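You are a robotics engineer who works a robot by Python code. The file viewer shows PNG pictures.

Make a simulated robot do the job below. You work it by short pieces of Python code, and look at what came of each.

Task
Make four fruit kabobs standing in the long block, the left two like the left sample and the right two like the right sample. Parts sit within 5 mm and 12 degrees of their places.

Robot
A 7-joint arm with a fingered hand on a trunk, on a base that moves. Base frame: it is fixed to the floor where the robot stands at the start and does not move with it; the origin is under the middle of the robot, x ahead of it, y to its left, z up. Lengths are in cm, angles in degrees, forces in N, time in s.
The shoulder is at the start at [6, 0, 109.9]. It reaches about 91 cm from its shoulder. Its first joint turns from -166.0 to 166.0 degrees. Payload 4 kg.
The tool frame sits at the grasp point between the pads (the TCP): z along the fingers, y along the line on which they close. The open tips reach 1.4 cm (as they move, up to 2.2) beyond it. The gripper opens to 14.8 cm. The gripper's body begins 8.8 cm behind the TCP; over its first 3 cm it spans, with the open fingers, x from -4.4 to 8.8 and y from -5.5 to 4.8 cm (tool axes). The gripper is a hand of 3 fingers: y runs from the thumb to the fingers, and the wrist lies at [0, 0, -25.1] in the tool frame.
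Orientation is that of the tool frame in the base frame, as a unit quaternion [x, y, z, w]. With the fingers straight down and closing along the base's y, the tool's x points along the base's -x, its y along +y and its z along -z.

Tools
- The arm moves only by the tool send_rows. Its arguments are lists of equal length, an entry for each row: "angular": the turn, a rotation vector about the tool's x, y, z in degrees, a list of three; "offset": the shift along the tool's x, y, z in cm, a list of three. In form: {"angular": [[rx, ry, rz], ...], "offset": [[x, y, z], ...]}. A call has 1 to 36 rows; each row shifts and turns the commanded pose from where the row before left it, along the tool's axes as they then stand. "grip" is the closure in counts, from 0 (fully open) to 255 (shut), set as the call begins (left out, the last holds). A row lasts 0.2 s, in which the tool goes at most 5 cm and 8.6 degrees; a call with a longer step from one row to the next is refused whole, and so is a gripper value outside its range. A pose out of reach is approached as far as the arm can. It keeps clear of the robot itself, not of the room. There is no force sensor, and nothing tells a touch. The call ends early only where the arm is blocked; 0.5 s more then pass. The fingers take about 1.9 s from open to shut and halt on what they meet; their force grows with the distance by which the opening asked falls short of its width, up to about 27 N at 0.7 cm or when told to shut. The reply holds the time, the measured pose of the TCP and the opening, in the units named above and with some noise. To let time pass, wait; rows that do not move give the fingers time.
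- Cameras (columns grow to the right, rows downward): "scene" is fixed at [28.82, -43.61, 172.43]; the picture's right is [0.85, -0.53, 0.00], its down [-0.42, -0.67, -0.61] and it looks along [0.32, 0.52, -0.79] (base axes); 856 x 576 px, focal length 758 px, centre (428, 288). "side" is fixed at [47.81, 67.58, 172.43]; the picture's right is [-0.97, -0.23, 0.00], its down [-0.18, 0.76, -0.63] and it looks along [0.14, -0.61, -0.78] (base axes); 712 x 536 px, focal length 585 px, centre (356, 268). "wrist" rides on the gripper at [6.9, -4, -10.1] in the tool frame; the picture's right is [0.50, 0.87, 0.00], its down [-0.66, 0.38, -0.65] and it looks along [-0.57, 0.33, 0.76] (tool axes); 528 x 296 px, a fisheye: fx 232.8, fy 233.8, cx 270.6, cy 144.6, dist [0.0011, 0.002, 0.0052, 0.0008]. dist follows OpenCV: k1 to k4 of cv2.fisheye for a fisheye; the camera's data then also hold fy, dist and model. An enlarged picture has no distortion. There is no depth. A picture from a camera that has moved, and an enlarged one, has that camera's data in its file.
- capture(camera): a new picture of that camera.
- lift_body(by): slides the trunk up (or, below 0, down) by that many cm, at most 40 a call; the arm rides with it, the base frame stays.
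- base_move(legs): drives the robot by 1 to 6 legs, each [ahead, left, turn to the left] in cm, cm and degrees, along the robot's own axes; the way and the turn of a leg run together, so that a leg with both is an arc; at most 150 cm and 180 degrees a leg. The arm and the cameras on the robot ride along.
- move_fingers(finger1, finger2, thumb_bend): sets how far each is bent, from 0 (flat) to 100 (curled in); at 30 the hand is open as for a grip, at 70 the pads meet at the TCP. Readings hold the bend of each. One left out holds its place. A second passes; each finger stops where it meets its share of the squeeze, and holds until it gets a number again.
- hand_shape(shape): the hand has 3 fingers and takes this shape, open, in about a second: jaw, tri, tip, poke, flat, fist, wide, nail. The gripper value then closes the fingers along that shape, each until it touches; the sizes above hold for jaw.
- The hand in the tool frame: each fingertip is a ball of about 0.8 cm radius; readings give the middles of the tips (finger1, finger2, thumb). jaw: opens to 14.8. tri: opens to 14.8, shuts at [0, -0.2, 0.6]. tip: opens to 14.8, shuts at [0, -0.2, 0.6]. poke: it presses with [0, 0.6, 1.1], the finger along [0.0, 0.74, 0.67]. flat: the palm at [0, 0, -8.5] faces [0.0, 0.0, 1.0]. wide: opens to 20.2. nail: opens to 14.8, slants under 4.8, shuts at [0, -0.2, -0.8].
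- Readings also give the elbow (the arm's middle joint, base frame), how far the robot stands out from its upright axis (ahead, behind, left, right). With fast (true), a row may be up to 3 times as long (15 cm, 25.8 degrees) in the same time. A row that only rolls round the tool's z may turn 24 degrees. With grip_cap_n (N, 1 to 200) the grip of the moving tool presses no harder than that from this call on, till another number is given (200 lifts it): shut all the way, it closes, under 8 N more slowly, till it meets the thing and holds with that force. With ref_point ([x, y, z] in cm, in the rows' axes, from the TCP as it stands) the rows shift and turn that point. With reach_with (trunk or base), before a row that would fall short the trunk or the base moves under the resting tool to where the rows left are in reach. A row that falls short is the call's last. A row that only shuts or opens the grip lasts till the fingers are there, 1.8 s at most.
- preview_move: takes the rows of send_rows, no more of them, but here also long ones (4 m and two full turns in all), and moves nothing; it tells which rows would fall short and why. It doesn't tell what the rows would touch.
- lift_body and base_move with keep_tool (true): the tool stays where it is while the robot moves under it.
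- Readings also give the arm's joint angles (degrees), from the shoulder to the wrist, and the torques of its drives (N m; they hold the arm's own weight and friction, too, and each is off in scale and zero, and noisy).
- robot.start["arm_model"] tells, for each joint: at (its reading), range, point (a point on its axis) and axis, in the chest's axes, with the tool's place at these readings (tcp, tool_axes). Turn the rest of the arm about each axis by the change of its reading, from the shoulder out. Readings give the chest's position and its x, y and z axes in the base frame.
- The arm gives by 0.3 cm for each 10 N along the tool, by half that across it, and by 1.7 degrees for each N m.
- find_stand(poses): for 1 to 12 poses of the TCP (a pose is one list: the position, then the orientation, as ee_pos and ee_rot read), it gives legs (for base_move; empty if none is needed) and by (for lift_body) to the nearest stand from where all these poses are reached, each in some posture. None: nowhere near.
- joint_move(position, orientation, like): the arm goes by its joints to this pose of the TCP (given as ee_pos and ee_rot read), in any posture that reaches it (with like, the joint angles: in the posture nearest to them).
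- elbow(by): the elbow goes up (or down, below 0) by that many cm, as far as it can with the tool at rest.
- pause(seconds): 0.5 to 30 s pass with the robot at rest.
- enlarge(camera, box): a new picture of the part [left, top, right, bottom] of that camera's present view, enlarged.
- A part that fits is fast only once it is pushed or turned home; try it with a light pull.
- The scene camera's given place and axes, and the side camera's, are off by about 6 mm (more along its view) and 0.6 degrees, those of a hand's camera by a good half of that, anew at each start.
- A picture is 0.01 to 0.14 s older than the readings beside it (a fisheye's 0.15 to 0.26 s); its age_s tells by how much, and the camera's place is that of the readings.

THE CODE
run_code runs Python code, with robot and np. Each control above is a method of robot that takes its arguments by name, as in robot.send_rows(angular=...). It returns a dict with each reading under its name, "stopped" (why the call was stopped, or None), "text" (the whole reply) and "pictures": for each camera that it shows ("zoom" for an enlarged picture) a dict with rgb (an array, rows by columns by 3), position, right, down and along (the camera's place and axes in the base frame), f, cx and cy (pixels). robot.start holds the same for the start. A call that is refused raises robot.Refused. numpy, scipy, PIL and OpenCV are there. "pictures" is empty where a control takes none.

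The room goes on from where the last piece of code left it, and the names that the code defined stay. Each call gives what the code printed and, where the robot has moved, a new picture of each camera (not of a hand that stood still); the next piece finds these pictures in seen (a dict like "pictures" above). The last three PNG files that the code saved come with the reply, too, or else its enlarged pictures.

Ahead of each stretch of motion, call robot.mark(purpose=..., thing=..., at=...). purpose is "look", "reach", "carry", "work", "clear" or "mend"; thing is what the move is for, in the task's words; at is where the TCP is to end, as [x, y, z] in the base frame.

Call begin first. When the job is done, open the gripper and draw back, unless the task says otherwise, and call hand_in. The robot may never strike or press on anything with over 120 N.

Request:
begin()

```text
The code runs in /workdir/runs/start0.
time: 0.0
ee_pos: [27.49, -20.53, 117.43]
ee_rot: [0.0, 1.0, 0.0, 0.0]
gripper_width: 14.78
shape: jaw
bend: [30.0, 30.0, 30.0]
fingertips: [[7.11, 4.09, 0.66], [-7.11, 4.03, 0.68], [-0.04, -8.2, 0.58]]
joint angles: [-22.0, -20.3, -50.0, 109.4, -15.5, 84.2, -114.5]
joint torques: [0.15, 0.27, 1.09, -5.82, -0.08, 0.02, -0.03]
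elbow: [-1.79, -5.98, 142.19]
trunk travel left (down, up): [-53.4, 5.6]
robot x, y, heading: [-0.24, -0.16, -0.2]
stands out: [35.7, 28.5, 32.6, 29.6]
chest position: [-0.06, -0.02, 109.85]
chest axes: [[1.0, 0.0, 0.0], [0.0, 1.0, 0.0], [0.0, 0.0, 1.0]]
at 0 s; pictures: scene, wrist, side
```

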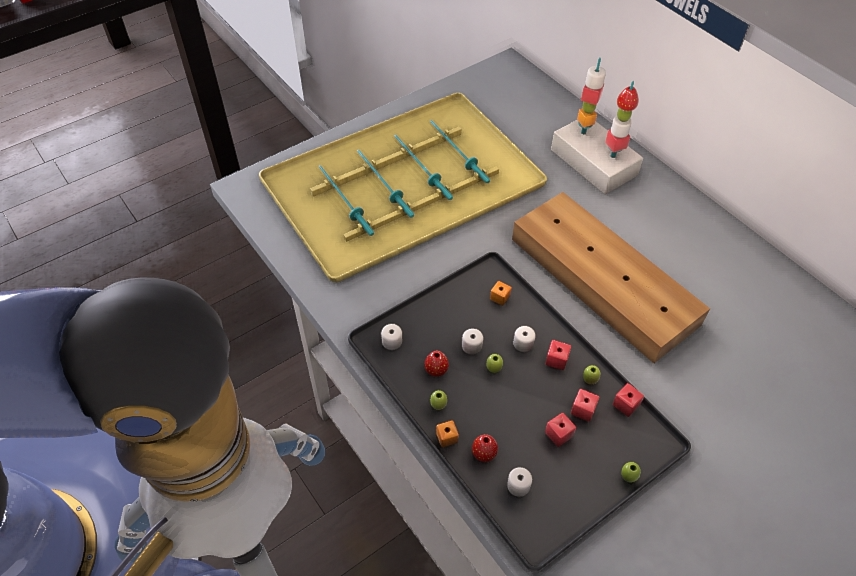

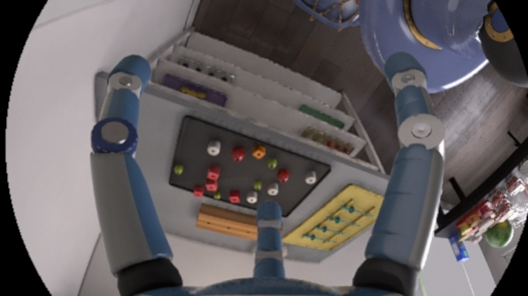

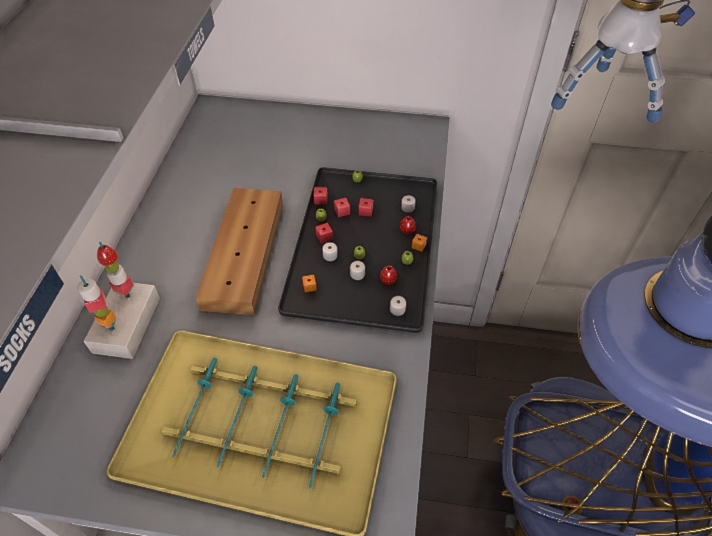

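```python
import numpy as np, cv2, json
from PIL import Image
print({k:(v if k!='pictures' else None) for k,v in robot.start.items()})
for k,v in robot.start['pictures'].items():
    print(k,{a:b for a,b in v.items() if a!='rgb'})
z1=robot.enlarge(camera='scene',box=[530,40,680,200])
z2=robot.enlarge(camera='side',box=[60,230,180,370])
z3=robot.enlarge(camera='scene',box=[290,100,520,260])
print({a:b for a,b in z1['pictures']['zoom'].items() if a!='rgb'}, z1['pictures']['zoom']['rgb'].shape)
print(z1['text'])
```

```text
{'stopped': None, 'text': 'time: 0.0\nee_pos: [27.49, -20.53, 117.43]\nee_rot: [0.0, 1.0, 0.0, 0.0]\ngripper_width: 14.78\nshape: jaw\nbend: [30.0, 30.0, 30.0]\nfingertips: [[7.11, 4.09, 0.66], [-7.11, 4.03, 0.68], [-0.04, -8.2, 0.58]]\njoint angles: [-22.0, -20.3, -50.0, 109.4, -15.5, 84.2, -114.5]\njoint torques: [0.15, 0.27, 1.09, -5.82, -0.08, 0.02, -0.03]\nelbow: [-1.79, -5.98, 142.19]\ntrunk travel left (down, up): [-53.4, 5.6]\nrobot x, y, heading: [-0.24, -0.16, -0.2]\nstands out: [35.7, 28.5, 32.6, 29.6]\nchest position: [-0.06, -0.02, 109.85]\nchest axes: [[1.0, 0.0, 0.0], [0.0, 1.0, 0.0], [0.0, 0.0, 1.0]]', 'time': 0.0, 'ee_pos': [27.49, -20.53, 117.43], 'ee_rot': [0.0, 1.0, 0.0, 0.0], 'gripper_width': 14.78, 'shape': 'jaw', 'bend': [30.0, 30.0, 30.0], 'fingertips': [[7.11, 4.09, 0.66], [-7.11, 4.03, 0.68], [-0.04, -8.2, 0.58]], 'joint angles': [-22.0, -20.3, -50.0, 109.4, -15.5, 84.2, -114.5], 'joint torques': [0.15, 0.27, 1.09, -5.82, -0.08, 0.02, -0.03], 'elbow': [-1.79, -5.98, 142.19], 'trunk travel left (down, up)': [-53.4, 5.6], 'robot x, y, heading': [-0.24, -0.16, -0.2], 'stands out': [35.7, 28.5, 32.6, 29.6], 'chest position': [-0.06, -0.02, 109.85], 'chest axes': [[1.0, 0.0, 0.0], [0.0, 1.0, 0.0], [0.0, 0.0, 1.0]], 'pictures': None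, 'arm_model': {'at': [-22.04, -20.26, -49.98, 109.4, -15.45, 84.18, -114.51], 'range': [[-164.0, 164.0], [-84.0, 118.0], [-147.0, 147.0], [2.0, 147.0], [-164.0, 164.0], [-115.0, 115.0], [-172.0, 172.0]], 'point': [[6.0, 0.0, -16.17], [6.0, 0.0, 0.02], [2.76, -1.31, 9.49], [-1.71, -6.14, 32.41], [7.58, -11.45, 34.86], [27.48, -20.53, 32.62], [27.48, -20.53, 25.62]], 'axis': [[0.0, 0.0, -1.0], [-0.3752, 0.9269, 0.0], [-0.321, -0.1299, 0.9381], [0.4247, 0.8656, 0.2652], [0.9051, -0.4129, -0.1016], [0.4151, 0.9098, 0.0002], [-0.0001, 0.0002, -1.0]], 'slides': [False, False, False, False, False, False, False], 'tcp': [27.48, -20.52, 7.56], 'tool_axes': [[-1.0, 0.0002, 0.0001], [0.0002, 1.0, 0.0002], [-0.0001, 0.0002, -1.0]]}}
scene {'position': array([ 28.82, -43.61, 172.43]), 'right': array([ 0.8507, -0.5256,  0.    ]), 'down': array([-0.4165, -0.6742, -0.6099]), 'along': array([ 0.3206,  0.5189, -0.7925]), 'f': 758.3, 'cx': 428.0, 'cy': 288.0, 'age_s': 0.121}
wrist {'position': array([ 20.58, -24.47, 127.61]), 'right': array([-5.007e-01,  8.656e-01, -8.000e-04]), 'down': array([0.6547, 0.3793, 0.6539]), 'along': array([ 0.5663,  0.3269, -0.7566]), 'f': 232.8, 'cx': 270.6, 'cy': 144.6, 'fy': 233.8, 'dist': array([0.0011, 0.002 , 0.0052, 0.0008]), 'model': 'fisheye', 'age_s': 0.17}
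side {'position': array([ 47.81,  67.58, 172.43]), 'right': array([-0.9739, -0.2271,  0.    ]), 'down': array([-0.1769,  0.7585, -0.6273]), 'along': array([ 0.1424, -0.6109, -0.7788]), 'f': 585.4, 'cx': 356.0, 'cy': 268.0, 'age_s': 0.121}
{'position': array([ 28.82, -43.61, 172.43]), 'right': array([ 0.8507, -0.5256,  0.    ]), 'down': array([-0.4165, -0.6742, -0.6099]), 'along': array([ 0.3206,  0.5189, -0.7925]), 'f': 2730.0, 'cx': -209.2, 'cy': 892.8, 'age_s': 0.121} (576, 856, 3)
3.60 times; it has an f, cx and cy of its own
at 0 s; pictures: 002_zoom.png, 003_zoom.png, 004_zoom.png
```

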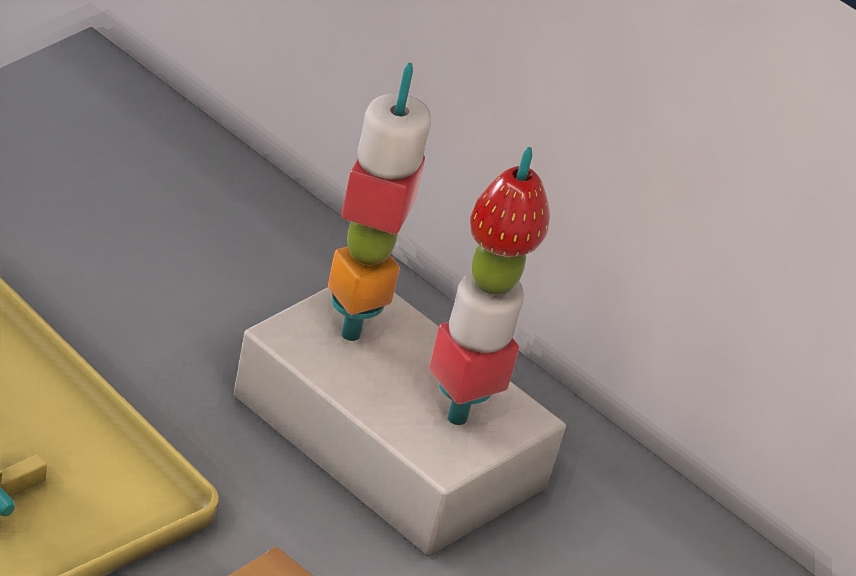

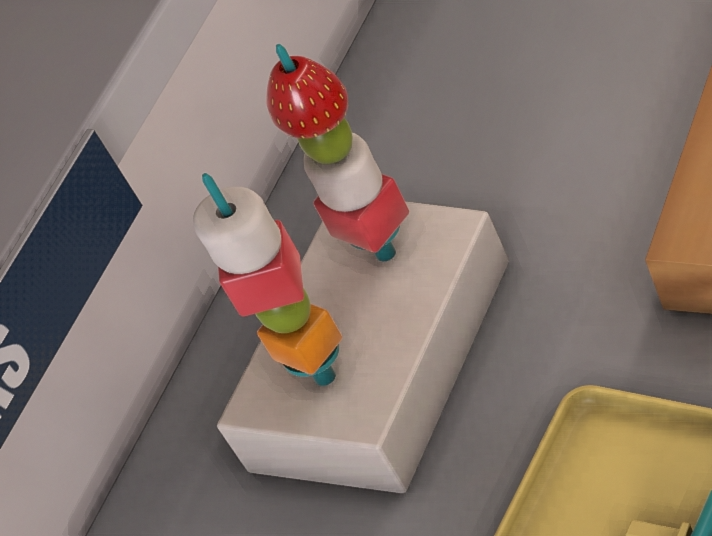

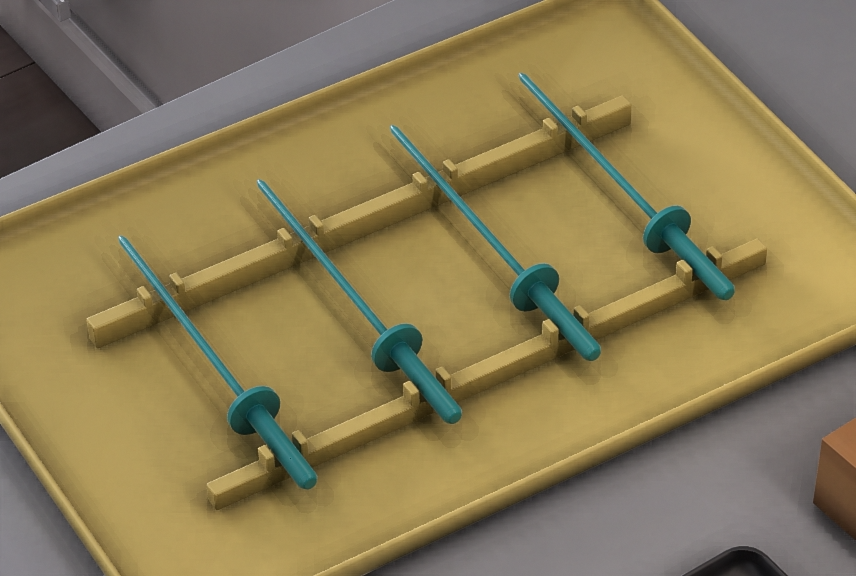

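```python
Z={}
def zoom(name,cam,box):
    r=robot.enlarge(camera=cam,box=box)
    p=r['pictures']['zoom']; Z[name]=p
    return p
Z['s_samp']=z1['pictures']['zoom'];Z['d_samp']=z2['pictures']['zoom'];Z['s_rack']=z3['pictures']['zoom']
zoom('s_block','scene',[500,185,720,370])
zoom('d_block','side',[170,175,310,325])
zoom('d_rack','side',[150,345,370,500])
import os
print(os.getcwd(), os.listdir('.'))
```

```text
/workdir/runs/start0 ['now.json', '.link', '.new', '.mark', '.shown', 'printed.txt', 'pics']
at 0 s; pictures: 005_zoom.png, 006_zoom.png, 007_zoom.png
```

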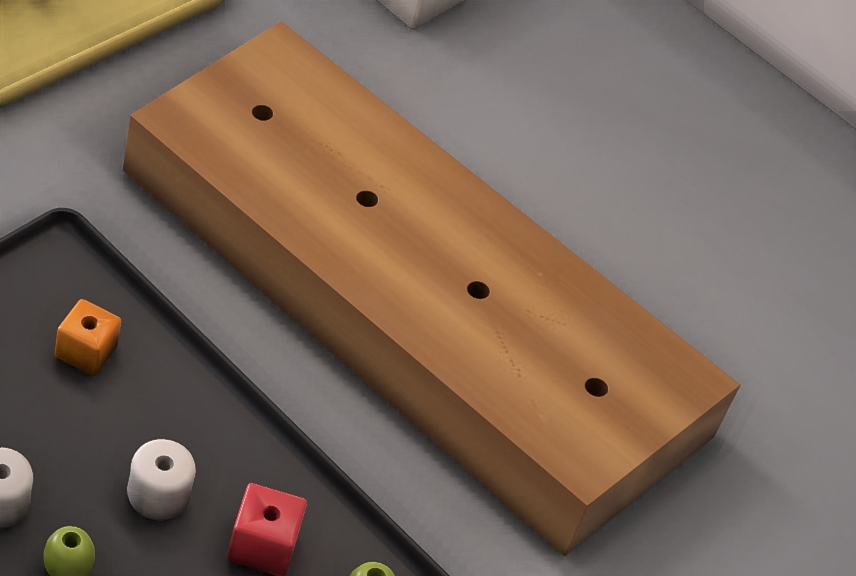

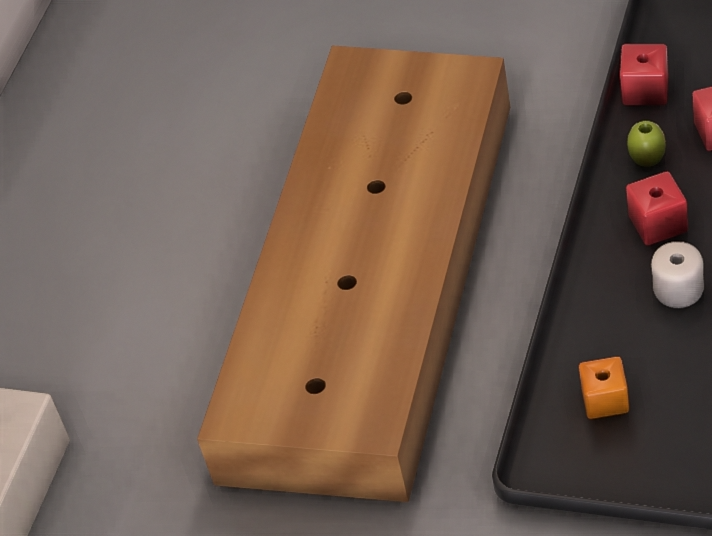

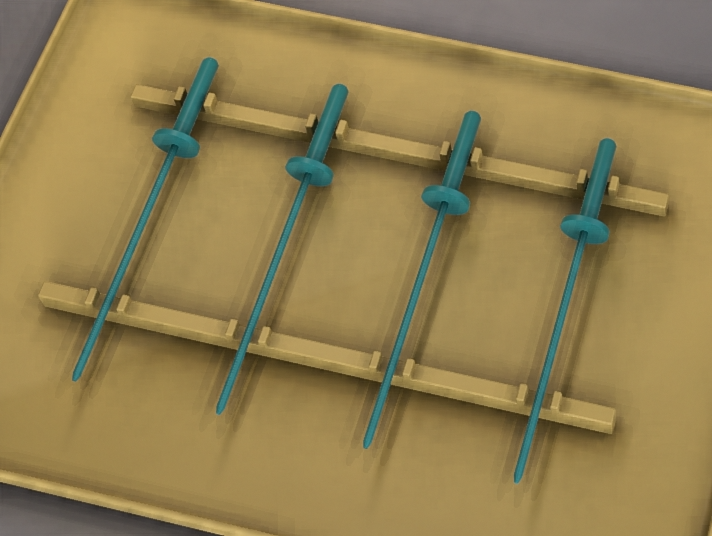

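```python
zoom('s_tray1','scene',[370,270,580,420])
zoom('s_tray2','scene',[420,360,660,510])
zoom('d_tray','side',[280,160,440,325])
```

```text
at 0 s; pictures: 008_zoom.png, 009_zoom.png, 010_zoom.png
```

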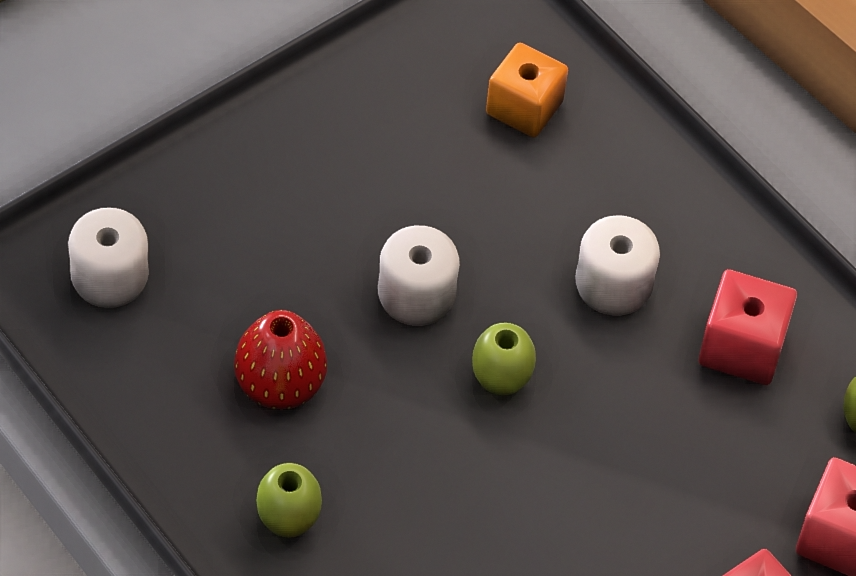

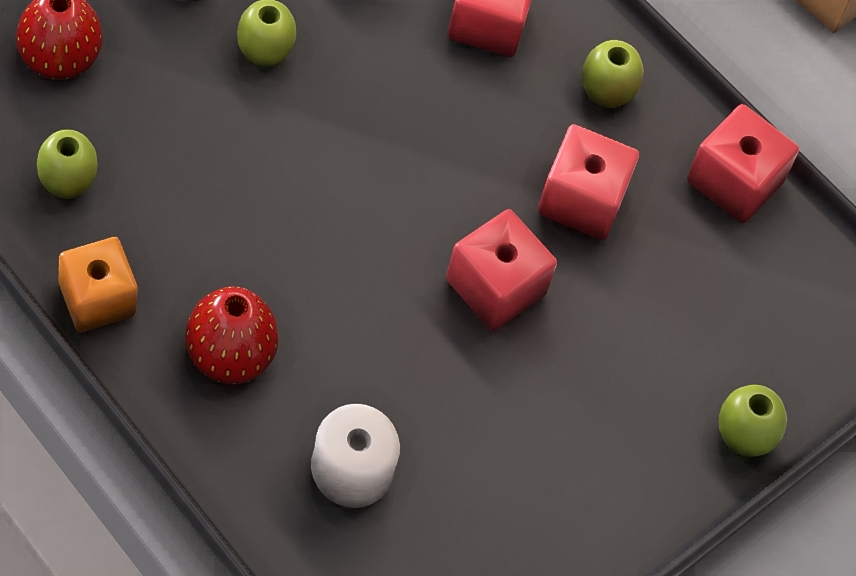

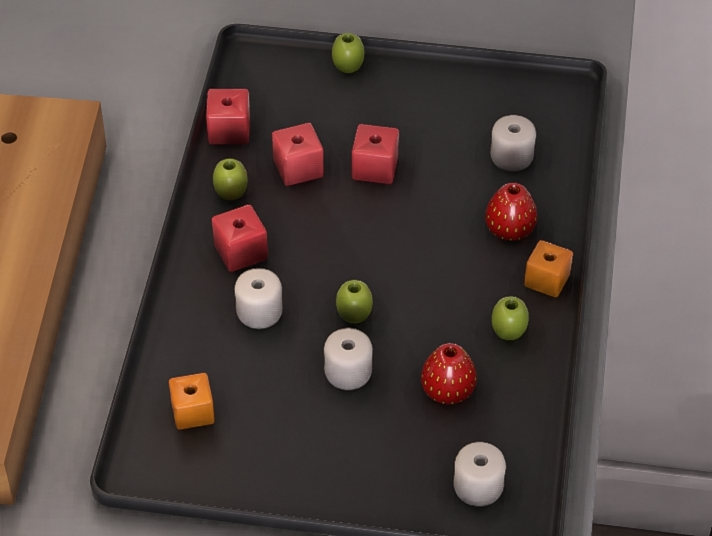

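```python
def ray(p,uv):
    d=p['right']*(uv[0]-p['cx'])/p['f']+p['down']*(uv[1]-p['cy'])/p['f']+p['along']
    return np.array(p['position'],float), d/np.linalg.norm(d)
def tri(rays):
    A=np.zeros((3,3));b=np.zeros(3)
    for o,d in rays:
        M=np.eye(3)-np.outer(d,d);A+=M;b+=M@o
    X=np.linalg.solve(A,b)
    res=[np.linalg.norm(np.cross(X-o,d)) for o,d in rays]
    return X,res
def proj(p,X):
    v=np.asarray(X,float)-p['position']
    z=v@p['along']
    return np.stack([p['cx']+p['f']*(v@p['right'])/z,p['cy']+p['f']*(v@p['down'])/z],-1)
OBS={
'h1':[('s_block',(262.3,112.7)),('d_block',(315.3,386))],
'h2':[('s_block',(367,199)),('d_block',(346.7,282.5))],
'h3':[('s_block',(478.3,290)),('d_block',(376,187))],
'h4':[('s_block',(596.3,387)),('d_block',(403,98))],
'bc1':[('s_block',(131,116)),('d_block',(399,457))],
'bc2':[('s_block',(281,21.5)),('d_block',(198.5,439))],
'bc3':[('s_block',(740.5,386)),('d_block',(331.5,45.5))],
'bc4':[('s_block',(587,504)),('d_block',(503.5,58))],
'bb1':[('s_block',(123,169)),('d_block',(407,501))],
'O1':[('s_tray1',(528,71.5)),('d_tray',(190.3,390.5))],
'M1':[('s_tray1',(107.5,237)),('d_tray',(480.7,461.5))],
'M2':[('s_tray1',(420,254.7)),('d_tray',(348,345.5))],
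'M3':[('s_tray1',(621,244.7)),('d_tray',(258,284.7))],
'M4':[('s_tray2',(359,439.7)),('d_tray',(514.3,129))],
'W1':[('s_tray1',(753,306)),('d_tray',(238.5,224))],
'W2':[('s_tray2',(595,164)),('d_tray',(297,139.7))],
'W3':[('s_tray2',(750,145.5)),('d_tray',(227,102))],
'W4':[('s_tray2',(506.7,252.7)),('d_tray',(375.7,139.7))],
'S1':[('s_tray1',(282,326)),('d_tray',(450.5,351.5))],
'S2':[('s_tray2',(236.3,305.5)),('d_tray',(513.5,190))],
'G1':[('s_tray1',(506.5,339.7)),('d_tray',(354,288))],
'G2':[('s_tray1',(289.7,481.3)),('d_tray',(511,303.7))],
'G3':[('s_tray2',(618.3,56)),('d_tray',(229.3,165.5))],
'G4':[('s_tray2',(760,404.5)),('d_tray',(348,39))],
'O2':[('s_tray2',(98.3,270)),('d_tray',(550,257.3))],
'k1t':[('s_rack',(121,238)),('d_rack',(518,482))],
'k2t':[('s_rack',(260,181.5)),('d_rack',(367,447))],
'k3t':[('s_rack',(392,127.5)),('d_rack',(219.5,413.5))],
'k4t':[('s_rack',(521,75)),('d_rack',(75.5,380.5))],
'k1d':[('s_rack',(254,410.5)),('d_rack',(584.7,229.5))],
'k2d':[('s_rack',(397,347.5)),('d_rack',(445.5,200))],
'k3d':[('s_rack',(534.5,287.5)),('d_rack',(309.5,171.5))],
'k4d':[('s_rack',(667,229.5)),('d_rack',(176,143))],
'k1e':[('s_rack',(309,482)),('d_rack',(608,144))],
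'k2e':[('s_rack',(454,416)),('d_rack',(472.5,117))],
'k3e':[('s_rack',(593,353.5)),('d_rack',(340,90))],
'k4e':[('s_rack',(727,293)),('d_rack',(210.5,64))],
'sLt':[('s_samp',(409,64)),('d_samp',(205,175))],
'sRt':[('s_samp',(528.5,148)),('d_samp',(279,45))],
'sLh':[('s_samp',(400,110)),('d_samp',(226,210))],
'sRh':[('s_samp',(522,174)),('d_samp',(288.5,66))],
'sLb':[('s_samp',(352,333)),('d_samp',(325,377))],
'sRb':[('s_samp',(458,417)),('d_samp',(386,254))],
'sc1':[('s_samp',(245,331)),('d_samp',(380,447))],
'sc2':[('s_samp',(444,493)),('d_samp',(488,211))],
}
P={}
for k,v in OBS.items():
    X,res=tri([ray(Z[n],uv) for n,uv in v]);P[k]=X
    print(k,X.round(2),np.round(res,2))
```

```text
h1 [84.55 11.05 89.77] [0.34 0.34]
h2 [85.41  4.28 89.72] [0.33 0.33]
h3 [86.25 -2.48 89.68] [0.33 0.33]
h4 [87.09 -9.25 89.66] [0.32 0.32]
bc1 [79.11 14.18 89.73] [0.4 0.4]
bc2 [89.   15.37 89.74] [0.39 0.39]
bc3 [ 92.53 -12.45  89.55] [0.3 0.3]
bc4 [ 82.59 -13.57  89.69] [0.33 0.33]
bb1 [79.17 14.22 85.92] [0.33 0.33]
O1 [71.21  6.07 88.17] [0.31 0.31]
M1 [54.42  7.56 88.64] [0.28 0.28]
M2 [63.25  1.25 88.58] [0.29 0.29]
M3 [69.41 -2.06 88.54] [0.31 0.31]
M4 [ 57.02 -18.17  88.49] [0.26 0.26]
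W1 [71.77 -6.47 88.52] [0.3 0.3]
W2 [ 70.07 -14.21  88.48] [0.29 0.29]
W3 [ 75.21 -16.51  88.46] [0.28 0.28]
W4 [ 65.3  -15.32  88.48] [0.29 0.29]
S1 [57.41  0.93 89.28] [0.28 0.28]
S2 [ 56.1  -12.32  89.15] [0.26 0.26]
G1 [63.88 -3.12 88.47] [0.28 0.28]
G2 [54.72 -3.91 88.55] [0.24 0.24]
G3 [ 73.62 -11.17  88.41] [0.3 0.3]
G4 [ 69.08 -24.12  88.35] [0.27 0.27]
O2 [53.15 -8.34 88.14] [0.26 0.26]
k1t [60.85 41.9  87.86] [0.36 0.36]
k2t [67.86 41.92 87.81] [0.4 0.4]
k3t [74.84 41.97 87.74] [0.39 0.39]
k4t [81.86 42.   87.68] [0.42 0.42]
k1d [60.98 29.65 87.74] [0.31 0.31]
k2d [67.98 29.67 87.71] [0.34 0.34]
k3d [74.97 29.69 87.65] [0.36 0.36]
k4d [81.97 29.7  87.62] [0.36 0.36]
k1e [61.02 24.95 87.67] [0.31 0.31]
k2e [68.03 25.   87.62] [0.34 0.34]
k3e [75.03 25.02 87.57] [0.35 0.35]
k4e [82.03 25.05 87.52] [0.38 0.38]
sLt [100.38  24.36 103.94] [0.41 0.41]
sRt [100.9   17.56 103.94] [0.4 0.4]
sLh [100.39  24.35 101.67] [0.42 0.42]
sRh [100.94  17.58 102.64] [0.4 0.4]
sLb [100.36  24.4   89.6 ] [0.42 0.42]
sRb [100.89  17.62  89.54] [0.41 0.41]
sc1 [96.37 27.11 89.55] [0.41 0.41]
sc2 [97.36 14.3  89.52] [0.35 0.35]
at 0 s; pictures: none, as the robot has not moved
```

```python
zoom('d_hand0','side',[540,0,712,130])
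zoom('s_hand0','scene',[90,400,340,576])
zoom('d_base','side',[400,220,712,536])
from scipy.spatial.transform import Rotation as Rot
down=[0,1,0,0]
print(robot.find_stand(poses=[[87.1,-9.3,107]+down,[84.5,11,107]+down,[53,-8,88]+down,[69,-24,88]+down]))
print(robot.find_stand(poses=[[87.1,-9.3,107]+down,[84.5,11,107]+down,[53,-8,88]+down,[69,-24,88]+down,[82,33,88]+down]))
```

```text
{'stopped': None, 'text': 'legs: None\nby: None', 'legs': None, 'by': None, 'pictures': {}}
{'stopped': None, 'text': 'legs: None\nby: None', 'legs': None, 'by': None, 'pictures': {}}
at 0 s; pictures: scene, wrist, side, 011_zoom.png, 012_zoom.png, 013_zoom.png
```

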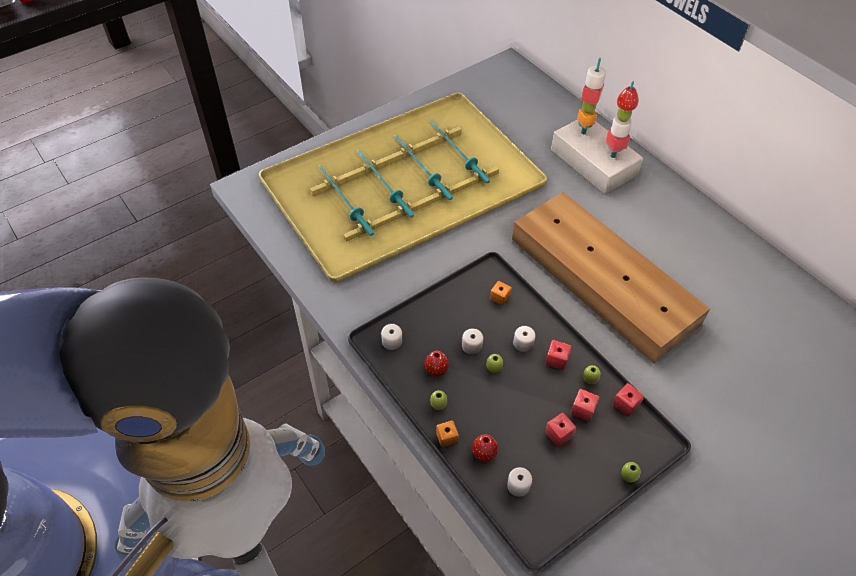

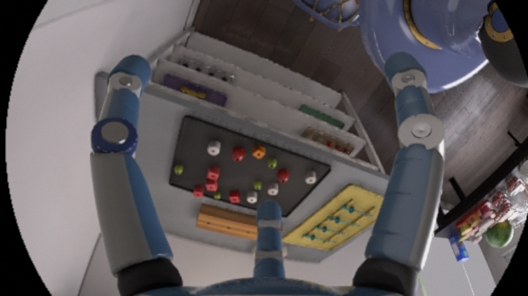

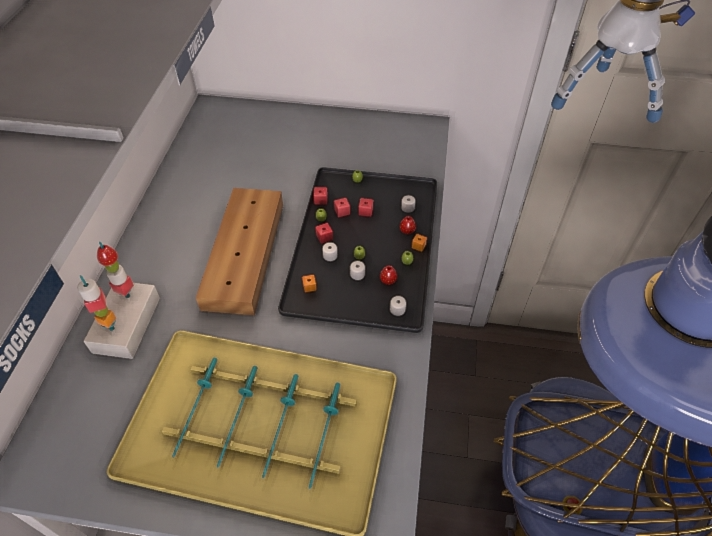

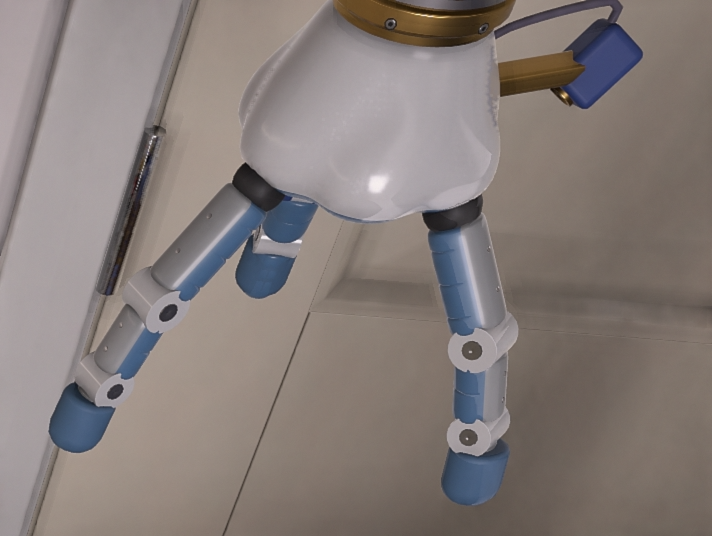

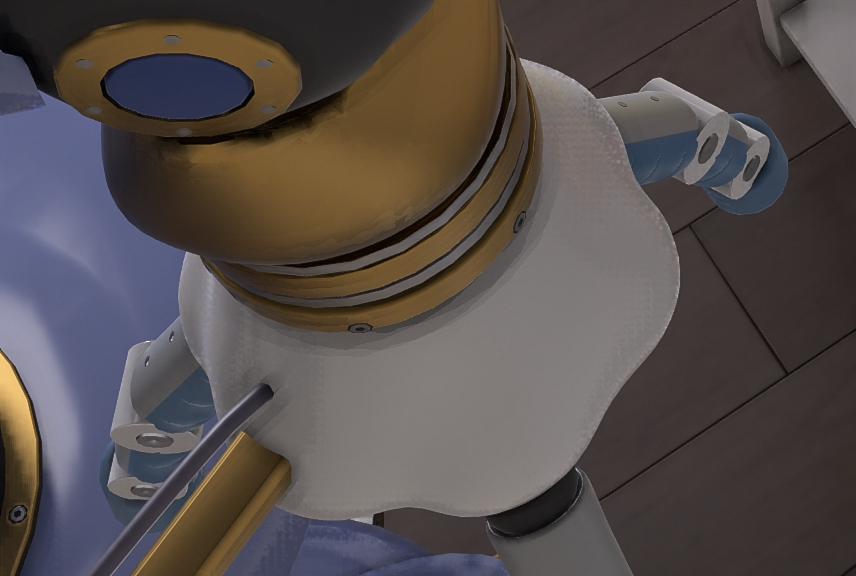

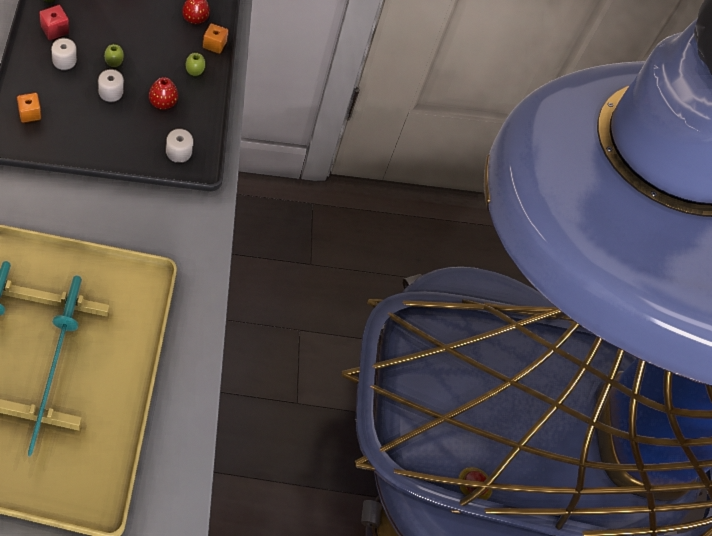

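```python
S0=robot.start['pictures']
def onz(p,uv,z):
    o,d=ray(p,uv); return o+d*(z-o[2])/d[2]
print('counter front scene',[onz(S0['scene'],uv,85.8).round(1) for uv in [(211,184),(350,373),(505,575),(512,47),(700,185),(856,310)]])
print('counter side',[onz(S0['side'],uv,85.8).round(1) for uv in [(449,117),(432,330),(414,535),(197,94),(0,485)]])
print('base front', [onz(S0['side'],(496,441),z).round(1) for z in (10,20,30,40,50)])
print('chest front', [onz(S0['side'],(580,320),z).round(1) for z in (70,80,90,100)])
# label corners
print('label scene',[ (z,onz(S0['scene'],(740,51),z).round(1)) for z in (110,120,130,140)])
print('label side',[ (z,onz(S0['side'],(213,28),z).round(1), onz(S0['side'],(180,84),z).round(1)) for z in (110,120,130,140)])
print(tri([ray(S0['scene'],(740,51)),ray(S0['side'],(213,28))]))
for pos in [[87.1,-9.3,107],[84.5,11,107],[87.1,-9.3,100],[84.5,11,100],[53,-8,88],[69,-24,88],[82,33,88],[75,-16,88]]:
    print(pos,robot.find_stand(poses=[pos+down])['text'].replace('\n',' '))
```

```text
counter front scene [array([45.2, 49.5, 85.8]), array([47.6,  6.4, 85.8]), array([ 49.9, -25.8,  85.8]), array([108. ,  54.1,  85.8]), array([112.1,   7.9,  85.8]), array([113.1, -21.9,  85.8])]
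counter side [array([ 52.5, -50.7,  85.8]), array([47.5, 10.2, 85.8]), array([45. , 44.2, 85.8]), array([115. , -45.7,  85.8]), array([105.1,  51.2,  85.8])]
base front [array([23.8, -6.7, 10. ]), array([25.2, -2.1, 20. ]), array([26.7,  2.4, 30. ]), array([28.2,  7. , 40. ]), array([29.7, 11.6, 50. ])]
chest front [array([17.6, -9.8, 70. ]), array([20.6, -2.2, 80. ]), array([23.5,  5.3, 90. ]), array([ 26.5,  12.9, 100. ])]
label scene [(110, array([111.9,   9.6, 110. ])), (120, array([ 98.6,   1.1, 120. ])), (130, array([ 85.3,  -7.4, 130. ])), (140, array([ 72. , -15.9, 140. ]))]
label side [(110, array([102. , -36.1, 110. ]), array([100.5, -16.3, 110. ])), (120, array([ 93.3, -19.5, 120. ]), array([ 92.1,  -2.8, 120. ])), (130, array([ 84.6,  -2.9, 130. ]), array([ 83.6,  10.6, 130. ])), (140, array([ 76. ,  13.7, 140. ]), array([ 75.2,  24. , 140. ]))]
(array([ 86.68082335,  -6.26756996, 128.35816884]), [np.float64(0.47035582337800735), np.float64(0.4703558233780282)])
[87.1, -9.3, 107] legs: [[22.5, -7.5, 0.0]] by: 0.0
[84.5, 11, 107] legs: [[22.5, 7.5, 0.0]] by: 0.0
[87.1, -9.3, 100] legs: [[37.5, -15.0, 0.0]] by: -20.0
[84.5, 11, 100] legs: [[22.5, 7.5, 0.0]] by: 0.0
[53, -8, 88] legs: [] by: 0.0
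[69, -24, 88] legs: [[15.0, -7.5, 0.0]] by: 0.0
[82, 33, 88] legs: [[22.5, 30.0, 0.0]] by: 0.0
[75, -16, 88] legs: [[22.5, 0.0, 0.0]] by: 0.0
at 0 s; pictures: scene, wrist, side
```

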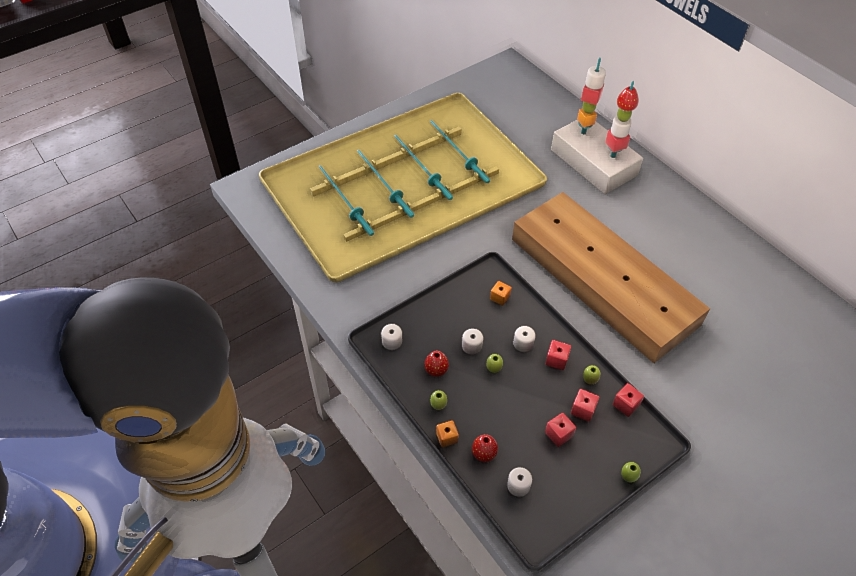

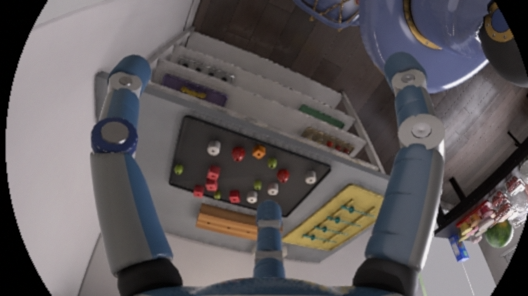

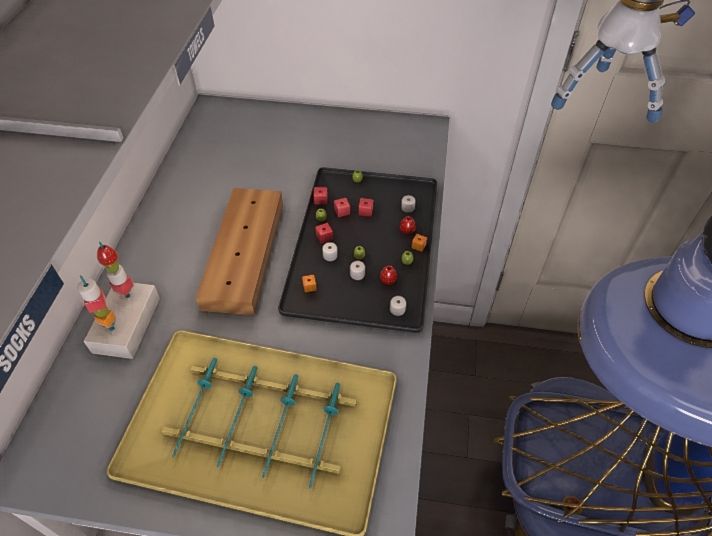

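```python
zoom('s_shelf','scene',[640,0,856,145])
zoom('d_shelf','side',[110,0,260,115])
zoom('d_shelf2','side',[0,250,180,400])
zoom('s_leg','scene',[270,280,540,470])
zoom('w_0','wrist',[150,90,400,270])
print({a:b for a,b in Z['w_0'].items() if a!='rgb'})
```

```text
{'position': array([ 20.58, -24.47, 127.61]), 'right': array([-5.007e-01,  8.656e-01, -8.000e-04]), 'down': array([0.6547, 0.3793, 0.6539]), 'along': array([ 0.5663,  0.3269, -0.7566]), 'f': 394.6, 'cx': 252.2, 'cy': 183.4, 'age_s': 0.17}
at 0 s; pictures: 028_zoom.png, 029_zoom.png, 030_zoom.png
```

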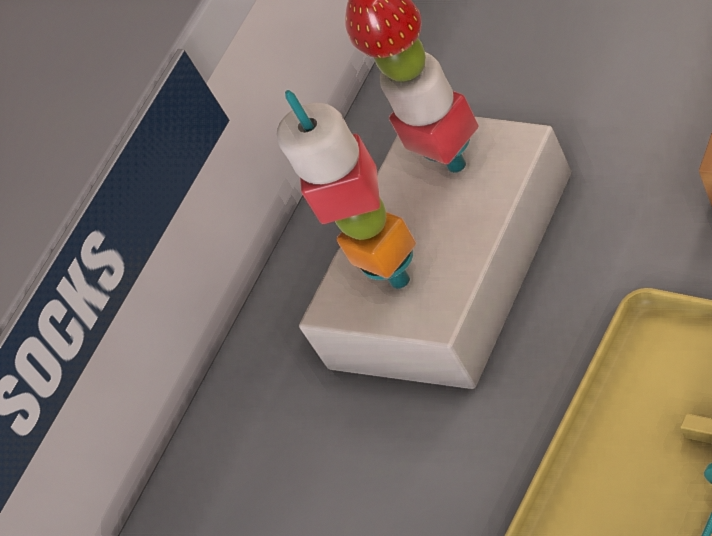

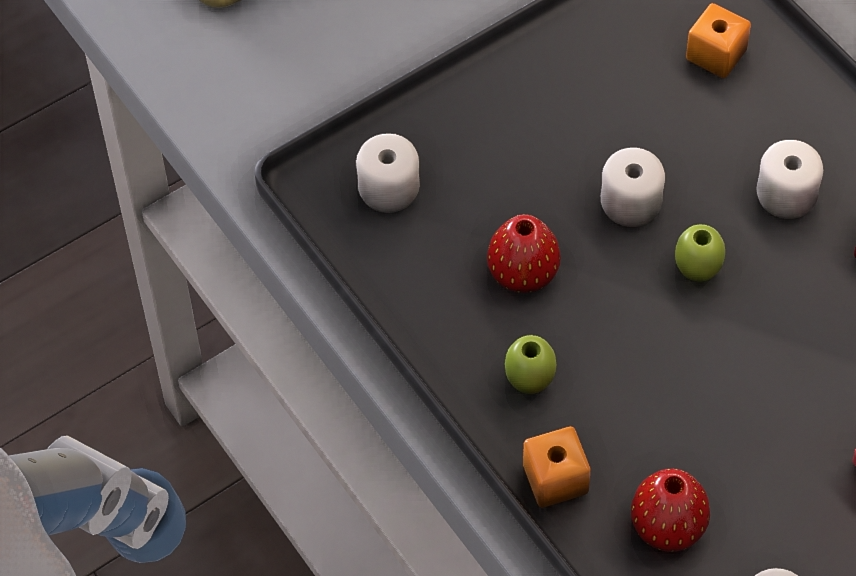

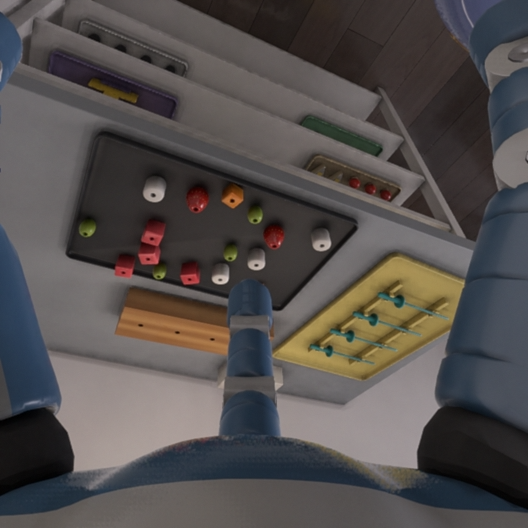

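```python
Image.fromarray(Z['s_shelf']['rgb']).save('a.png');Image.fromarray(Z['d_shelf']['rgb']).save('b.png')
print('leg foot',onz(Z['s_leg'],(181,426),0))
print('low shelf',tri([ray(Z['s_leg'],(178,379)),ray(Z['w_0'],(381,98))]))
print('mid shelf',tri([ray(Z['s_leg'],(142,212)),ray(Z['w_0'],(404,140))]))
```

```text
leg foot [53.87288192 47.20116292  0.        ]
low shelf (array([53.63639281, 43.08915509, 13.68141151]), [np.float64(0.6071602357979399), np.float64(0.6071602357979435)])
mid shelf (array([54.2483572 , 45.07806194, 34.85789942]), [np.float64(0.33209237301364897), np.float64(0.3320923730136446)])
at 0 s; pictures: a.png, b.png
```

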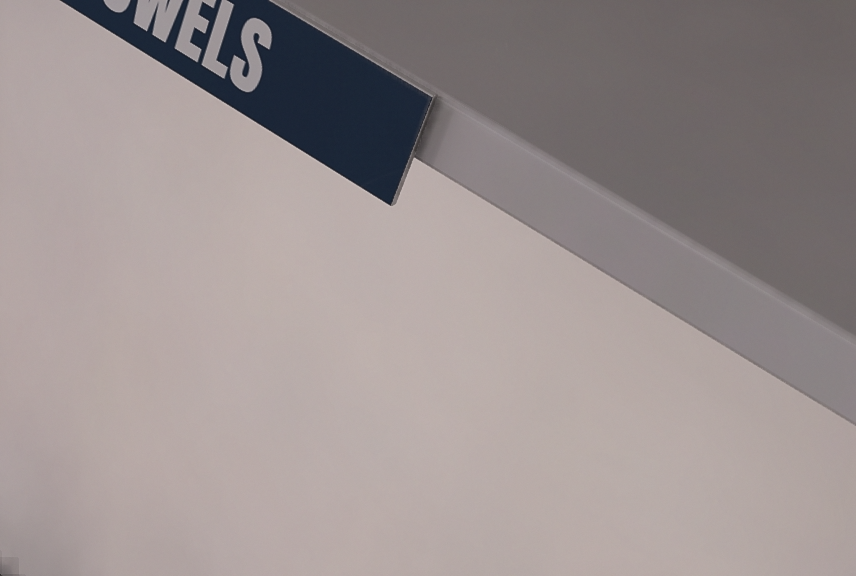

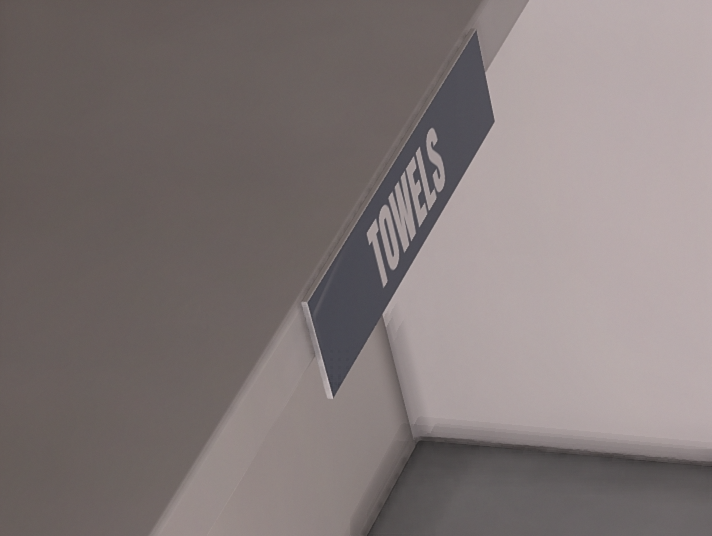

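```python
from scipy.optimize import least_squares
OBS['lab_b']=[('s_shelf',(392,205)),('d_shelf',(494.5,122))]
OBS['lab_t']=[('s_shelf',(432,97)),('d_shelf',(476,31))]
CAM0={c:dict(pos=np.array(S0[c]['position'],float),R=Rot.from_matrix(np.stack([S0[c]['right'],S0[c]['down'],S0[c]['along']],1)).as_matrix()) for c in ('scene','side')}
def camof(p):
    return 'scene' if abs(p['position'][1]+43.61)<0.05 and p['position'][2]>170 else ('side' if abs(p['position'][1]-67.58)<0.05 else 'wrist')
CAL={'scene':np.zeros(6),'side':np.zeros(6),'wrist':np.zeros(6)}
def cam(p,cal=None):
    cal=CAL if cal is None else cal
    c=camof(p);x=cal[c]
    R=CAM0[c]['R'] if c!='wrist' else Rot.from_matrix(np.stack([p['right'],p['down'],p['along']],1)).as_matrix()
    return np.array(p['position'],float)+R@x[:3], R@Rot.from_rotvec(np.radians(x[3:])).as_matrix()
def projc(p,X,cal=None):
    o,R=cam(p,cal);v=(np.asarray(X,float)-o)@R
    return np.stack([p['cx']+p['f']*v[...,0]/v[...,2],p['cy']+p['f']*v[...,1]/v[...,2]],-1)
def rayc(p,uv):
    o,R=cam(p);d=R@np.array([(uv[0]-p['cx'])/p['f'],(uv[1]-p['cy'])/p['f'],1]);return o,d/np.linalg.norm(d)
def T(*obs):
    return tri([rayc(Z[n] if isinstance(n,str) else n,uv) for n,uv in obs])
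def onzc(p,uv,z):
    o,d=rayc(Z[p] if isinstance(p,str) else p,uv); return o+d*(z-o[2])/d[2]
def pose(r): return np.array(r['ee_pos'],float),Rot.from_quat(r['ee_rot']).as_matrix()
p0,R0=pose(robot.start)
tips0=p0+np.array(robot.start['fingertips'])@R0.T
KNOWN=[('d_hand0',(471,481),tips0[0],4),('d_hand0',(76,429),tips0[1],4),('d_hand0',(258,277),tips0[2],4),('s_hand0',(750,180),tips0[1],10)]
LEVEL=[['h1','h2','h3','h4','bc1','bc2','bc3','bc4'],['M1','M2','M3','M4'],['W1','W2','W3','W4'],['G1','G2','G3','G4'],['S1','S2'],['O1','O2'],['k1t','k2t','k3t','k4t'],['k1d','k2d','k3d','k4d'],['k1e','k2e','k3e','k4e'],['sLt','sRt'],['sc1','sc2']]
def BA():
    global P
    keys=list(OBS)
    x0=np.concatenate([CAL['scene'],CAL['side']]+[T(*OBS[k])[0] for k in keys])
    def res(x):
        cal={'scene':x[:6],'side':x[6:12]};pts=dict(zip(keys,x[12:].reshape(-1,3)))
        r=[x[:6]/[.35,.35,.7,.35,.35,.35],x[6:12]/[.35,.35,.7,.35,.35,.35]]
        for k in keys:
            for n,uv in OBS[k]: r.append((projc(Z[n],pts[k],cal)-uv)/1.0)
        for n,uv,X,s in KNOWN: r.append((projc(Z[n],X,cal)-uv)/s)
        for g in LEVEL:
            z=np.array([pts[k][2] for k in g]);r.append((z-z.mean())/0.03)
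        return np.concatenate(r)
    s=least_squares(res,x0)
    CAL['scene']=s.x[:6];CAL['side']=s.x[6:12]
    P=dict(zip(keys,s.x[12:].reshape(-1,3)))
    print('cost',s.cost,len(s.fun),CAL)
    print('known res',[ (projc(Z[n],X)-uv).round(1).tolist() for n,uv,X,_ in KNOWN])
    C=np.linalg.inv(s.jac.T@s.jac);i=12+3*keys.index('h2');print('sd h2',np.sqrt(np.diag(C))[i:i+3])
BA()
for k in P: print(k,P[k].round(2))
AM=robot.start['arm_model']
def fk(q,chest=np.array([0,0,109.85]),yaw=0,all=False):
    Rm=np.eye(3);t=np.zeros(3);pts=[]
    for i in range(7):
        a=np.array(AM['axis'][i]);a=a/np.linalg.norm(a);pt=np.array(AM['point'][i])
        pts.append(Rm@pt+t)
        Ri=Rot.from_rotvec(a*np.radians(q[i]-AM['at'][i])).as_matrix()
        t=Rm@(pt-Ri@pt)+t;Rm=Rm@Ri
    Rc=Rot.from_euler('z',yaw,degrees=True).as_matrix()
    p=Rc@(Rm@np.array(AM['tcp'])+t)+chest;R=Rc@Rm@np.array(AM['tool_axes']).T
    if all: return p,R,np.array(pts)@Rc.T+chest
    return p,R
print(fk(np.zeros(7),all=True))
```

```text
cost 9.727739078183896 248 {'scene': array([-0.2119682 ,  0.08084754,  0.39038124,  0.0126054 , -0.01409533,
       -0.35209025]), 'side': array([-0.0866983 , -0.34882786, -0.08265127,  0.07164045, -0.05136168,
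       -0.00661422]), 'wrist': array([0., 0., 0., 0., 0., 0.])}
known res [[-5.6, -0.2], [2.7, -0.3], [2.0, -1.1], [-7.1, 0.6]]
sd h2 [0.30185456 0.25486714 0.2597239 ]
h1 [84.38 11.02 90.21]
h2 [85.23  4.3  90.2 ]
h3 [86.08 -2.42 90.21]
h4 [86.92 -9.14 90.21]
bc1 [78.95 14.1  90.19]
bc2 [88.79 15.35 90.2 ]
bc3 [ 92.3  -12.29  90.19]
bc4 [ 82.48 -13.46  90.21]
bb1 [79.03 14.14 86.36]
O1 [71.11  5.98 88.6 ]
M1 [54.4   7.36 89.  ]
M2 [63.2   1.14 89.  ]
M3 [69.34 -2.11 89.01]
M4 [ 57.04 -18.18  89.01]
W1 [71.69 -6.48 89.02]
W2 [ 70.01 -14.18  89.02]
W3 [ 75.12 -16.43  89.02]
W4 [ 65.28 -15.31  89.02]
S1 [57.39  0.79 89.66]
S2 [ 56.1  -12.39  89.66]
G1 [63.82 -3.2  88.94]
G2 [54.72 -4.03 88.95]
G3 [ 73.53 -11.14  88.94]
G4 [ 69.04 -24.02  88.94]
O2 [53.17 -8.46 88.6 ]
k1t [60.75 41.65 87.99]
k2t [67.75 41.7  87.99]
k3t [74.69 41.78 87.99]
k4t [81.67 41.84 87.99]
k1d [60.9  29.41 87.97]
k2d [67.87 29.47 87.98]
k3d [74.83 29.53 87.97]
k4d [81.8  29.58 87.98]
k1e [60.95 24.73 87.92]
k2e [67.94 24.82 87.92]
k3e [74.9  24.87 87.92]
k4e [81.86 24.94 87.91]
sLt [100.04  24.4  104.38]
sRt [100.57  17.63 104.39]
sLh [100.06  24.38 102.12]
sRh [100.61  17.65 103.1 ]
sLb [100.06  24.39  90.1 ]
sRb [100.59  17.65  90.07]
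sc1 [96.09 27.07 90.03]
sc2 [97.09 14.33 90.03]
lab_b [ 86.16  -6.2  128.85]
lab_t [ 86.16  -6.17 131.76]
(array([ 6.00411837e+00, -3.41365922e-03,  2.00928600e+02]), array([[ 1.51020646e-04, -1.00000003e+00,  2.14043623e-05],
       [ 1.00000001e+00,  1.51040145e-04, -2.34986253e-05],
       [ 2.35353925e-05,  2.13879116e-05,  1.00000002e+00]]), array([[ 6.00000000e+00,  0.00000000e+00,  9.36800000e+01],
       [ 6.00000000e+00,  0.00000000e+00,  1.09870000e+02],
       [ 6.00068977e+00,  1.40902864e-03,  1.19964285e+02],
       [ 9.65626977e+00,  6.84899631e-04,  1.43528515e+02],
       [ 6.00415616e+00,  1.11884640e-04,  1.53880557e+02],
       [ 6.01118867e+00, -3.80056404e-05,  1.75868598e+02],
       [ 6.01012044e+00, -1.18551646e-03,  1.82868598e+02]]))
at 0 s; pictures: none, as the robot has not moved
```

```python
zoom('w_base','wrist',[270,0,440,110])
zoom('d_base2','side',[480,360,660,536])
```

```text
at 0 s; pictures: 031_zoom.png, 032_zoom.png
```

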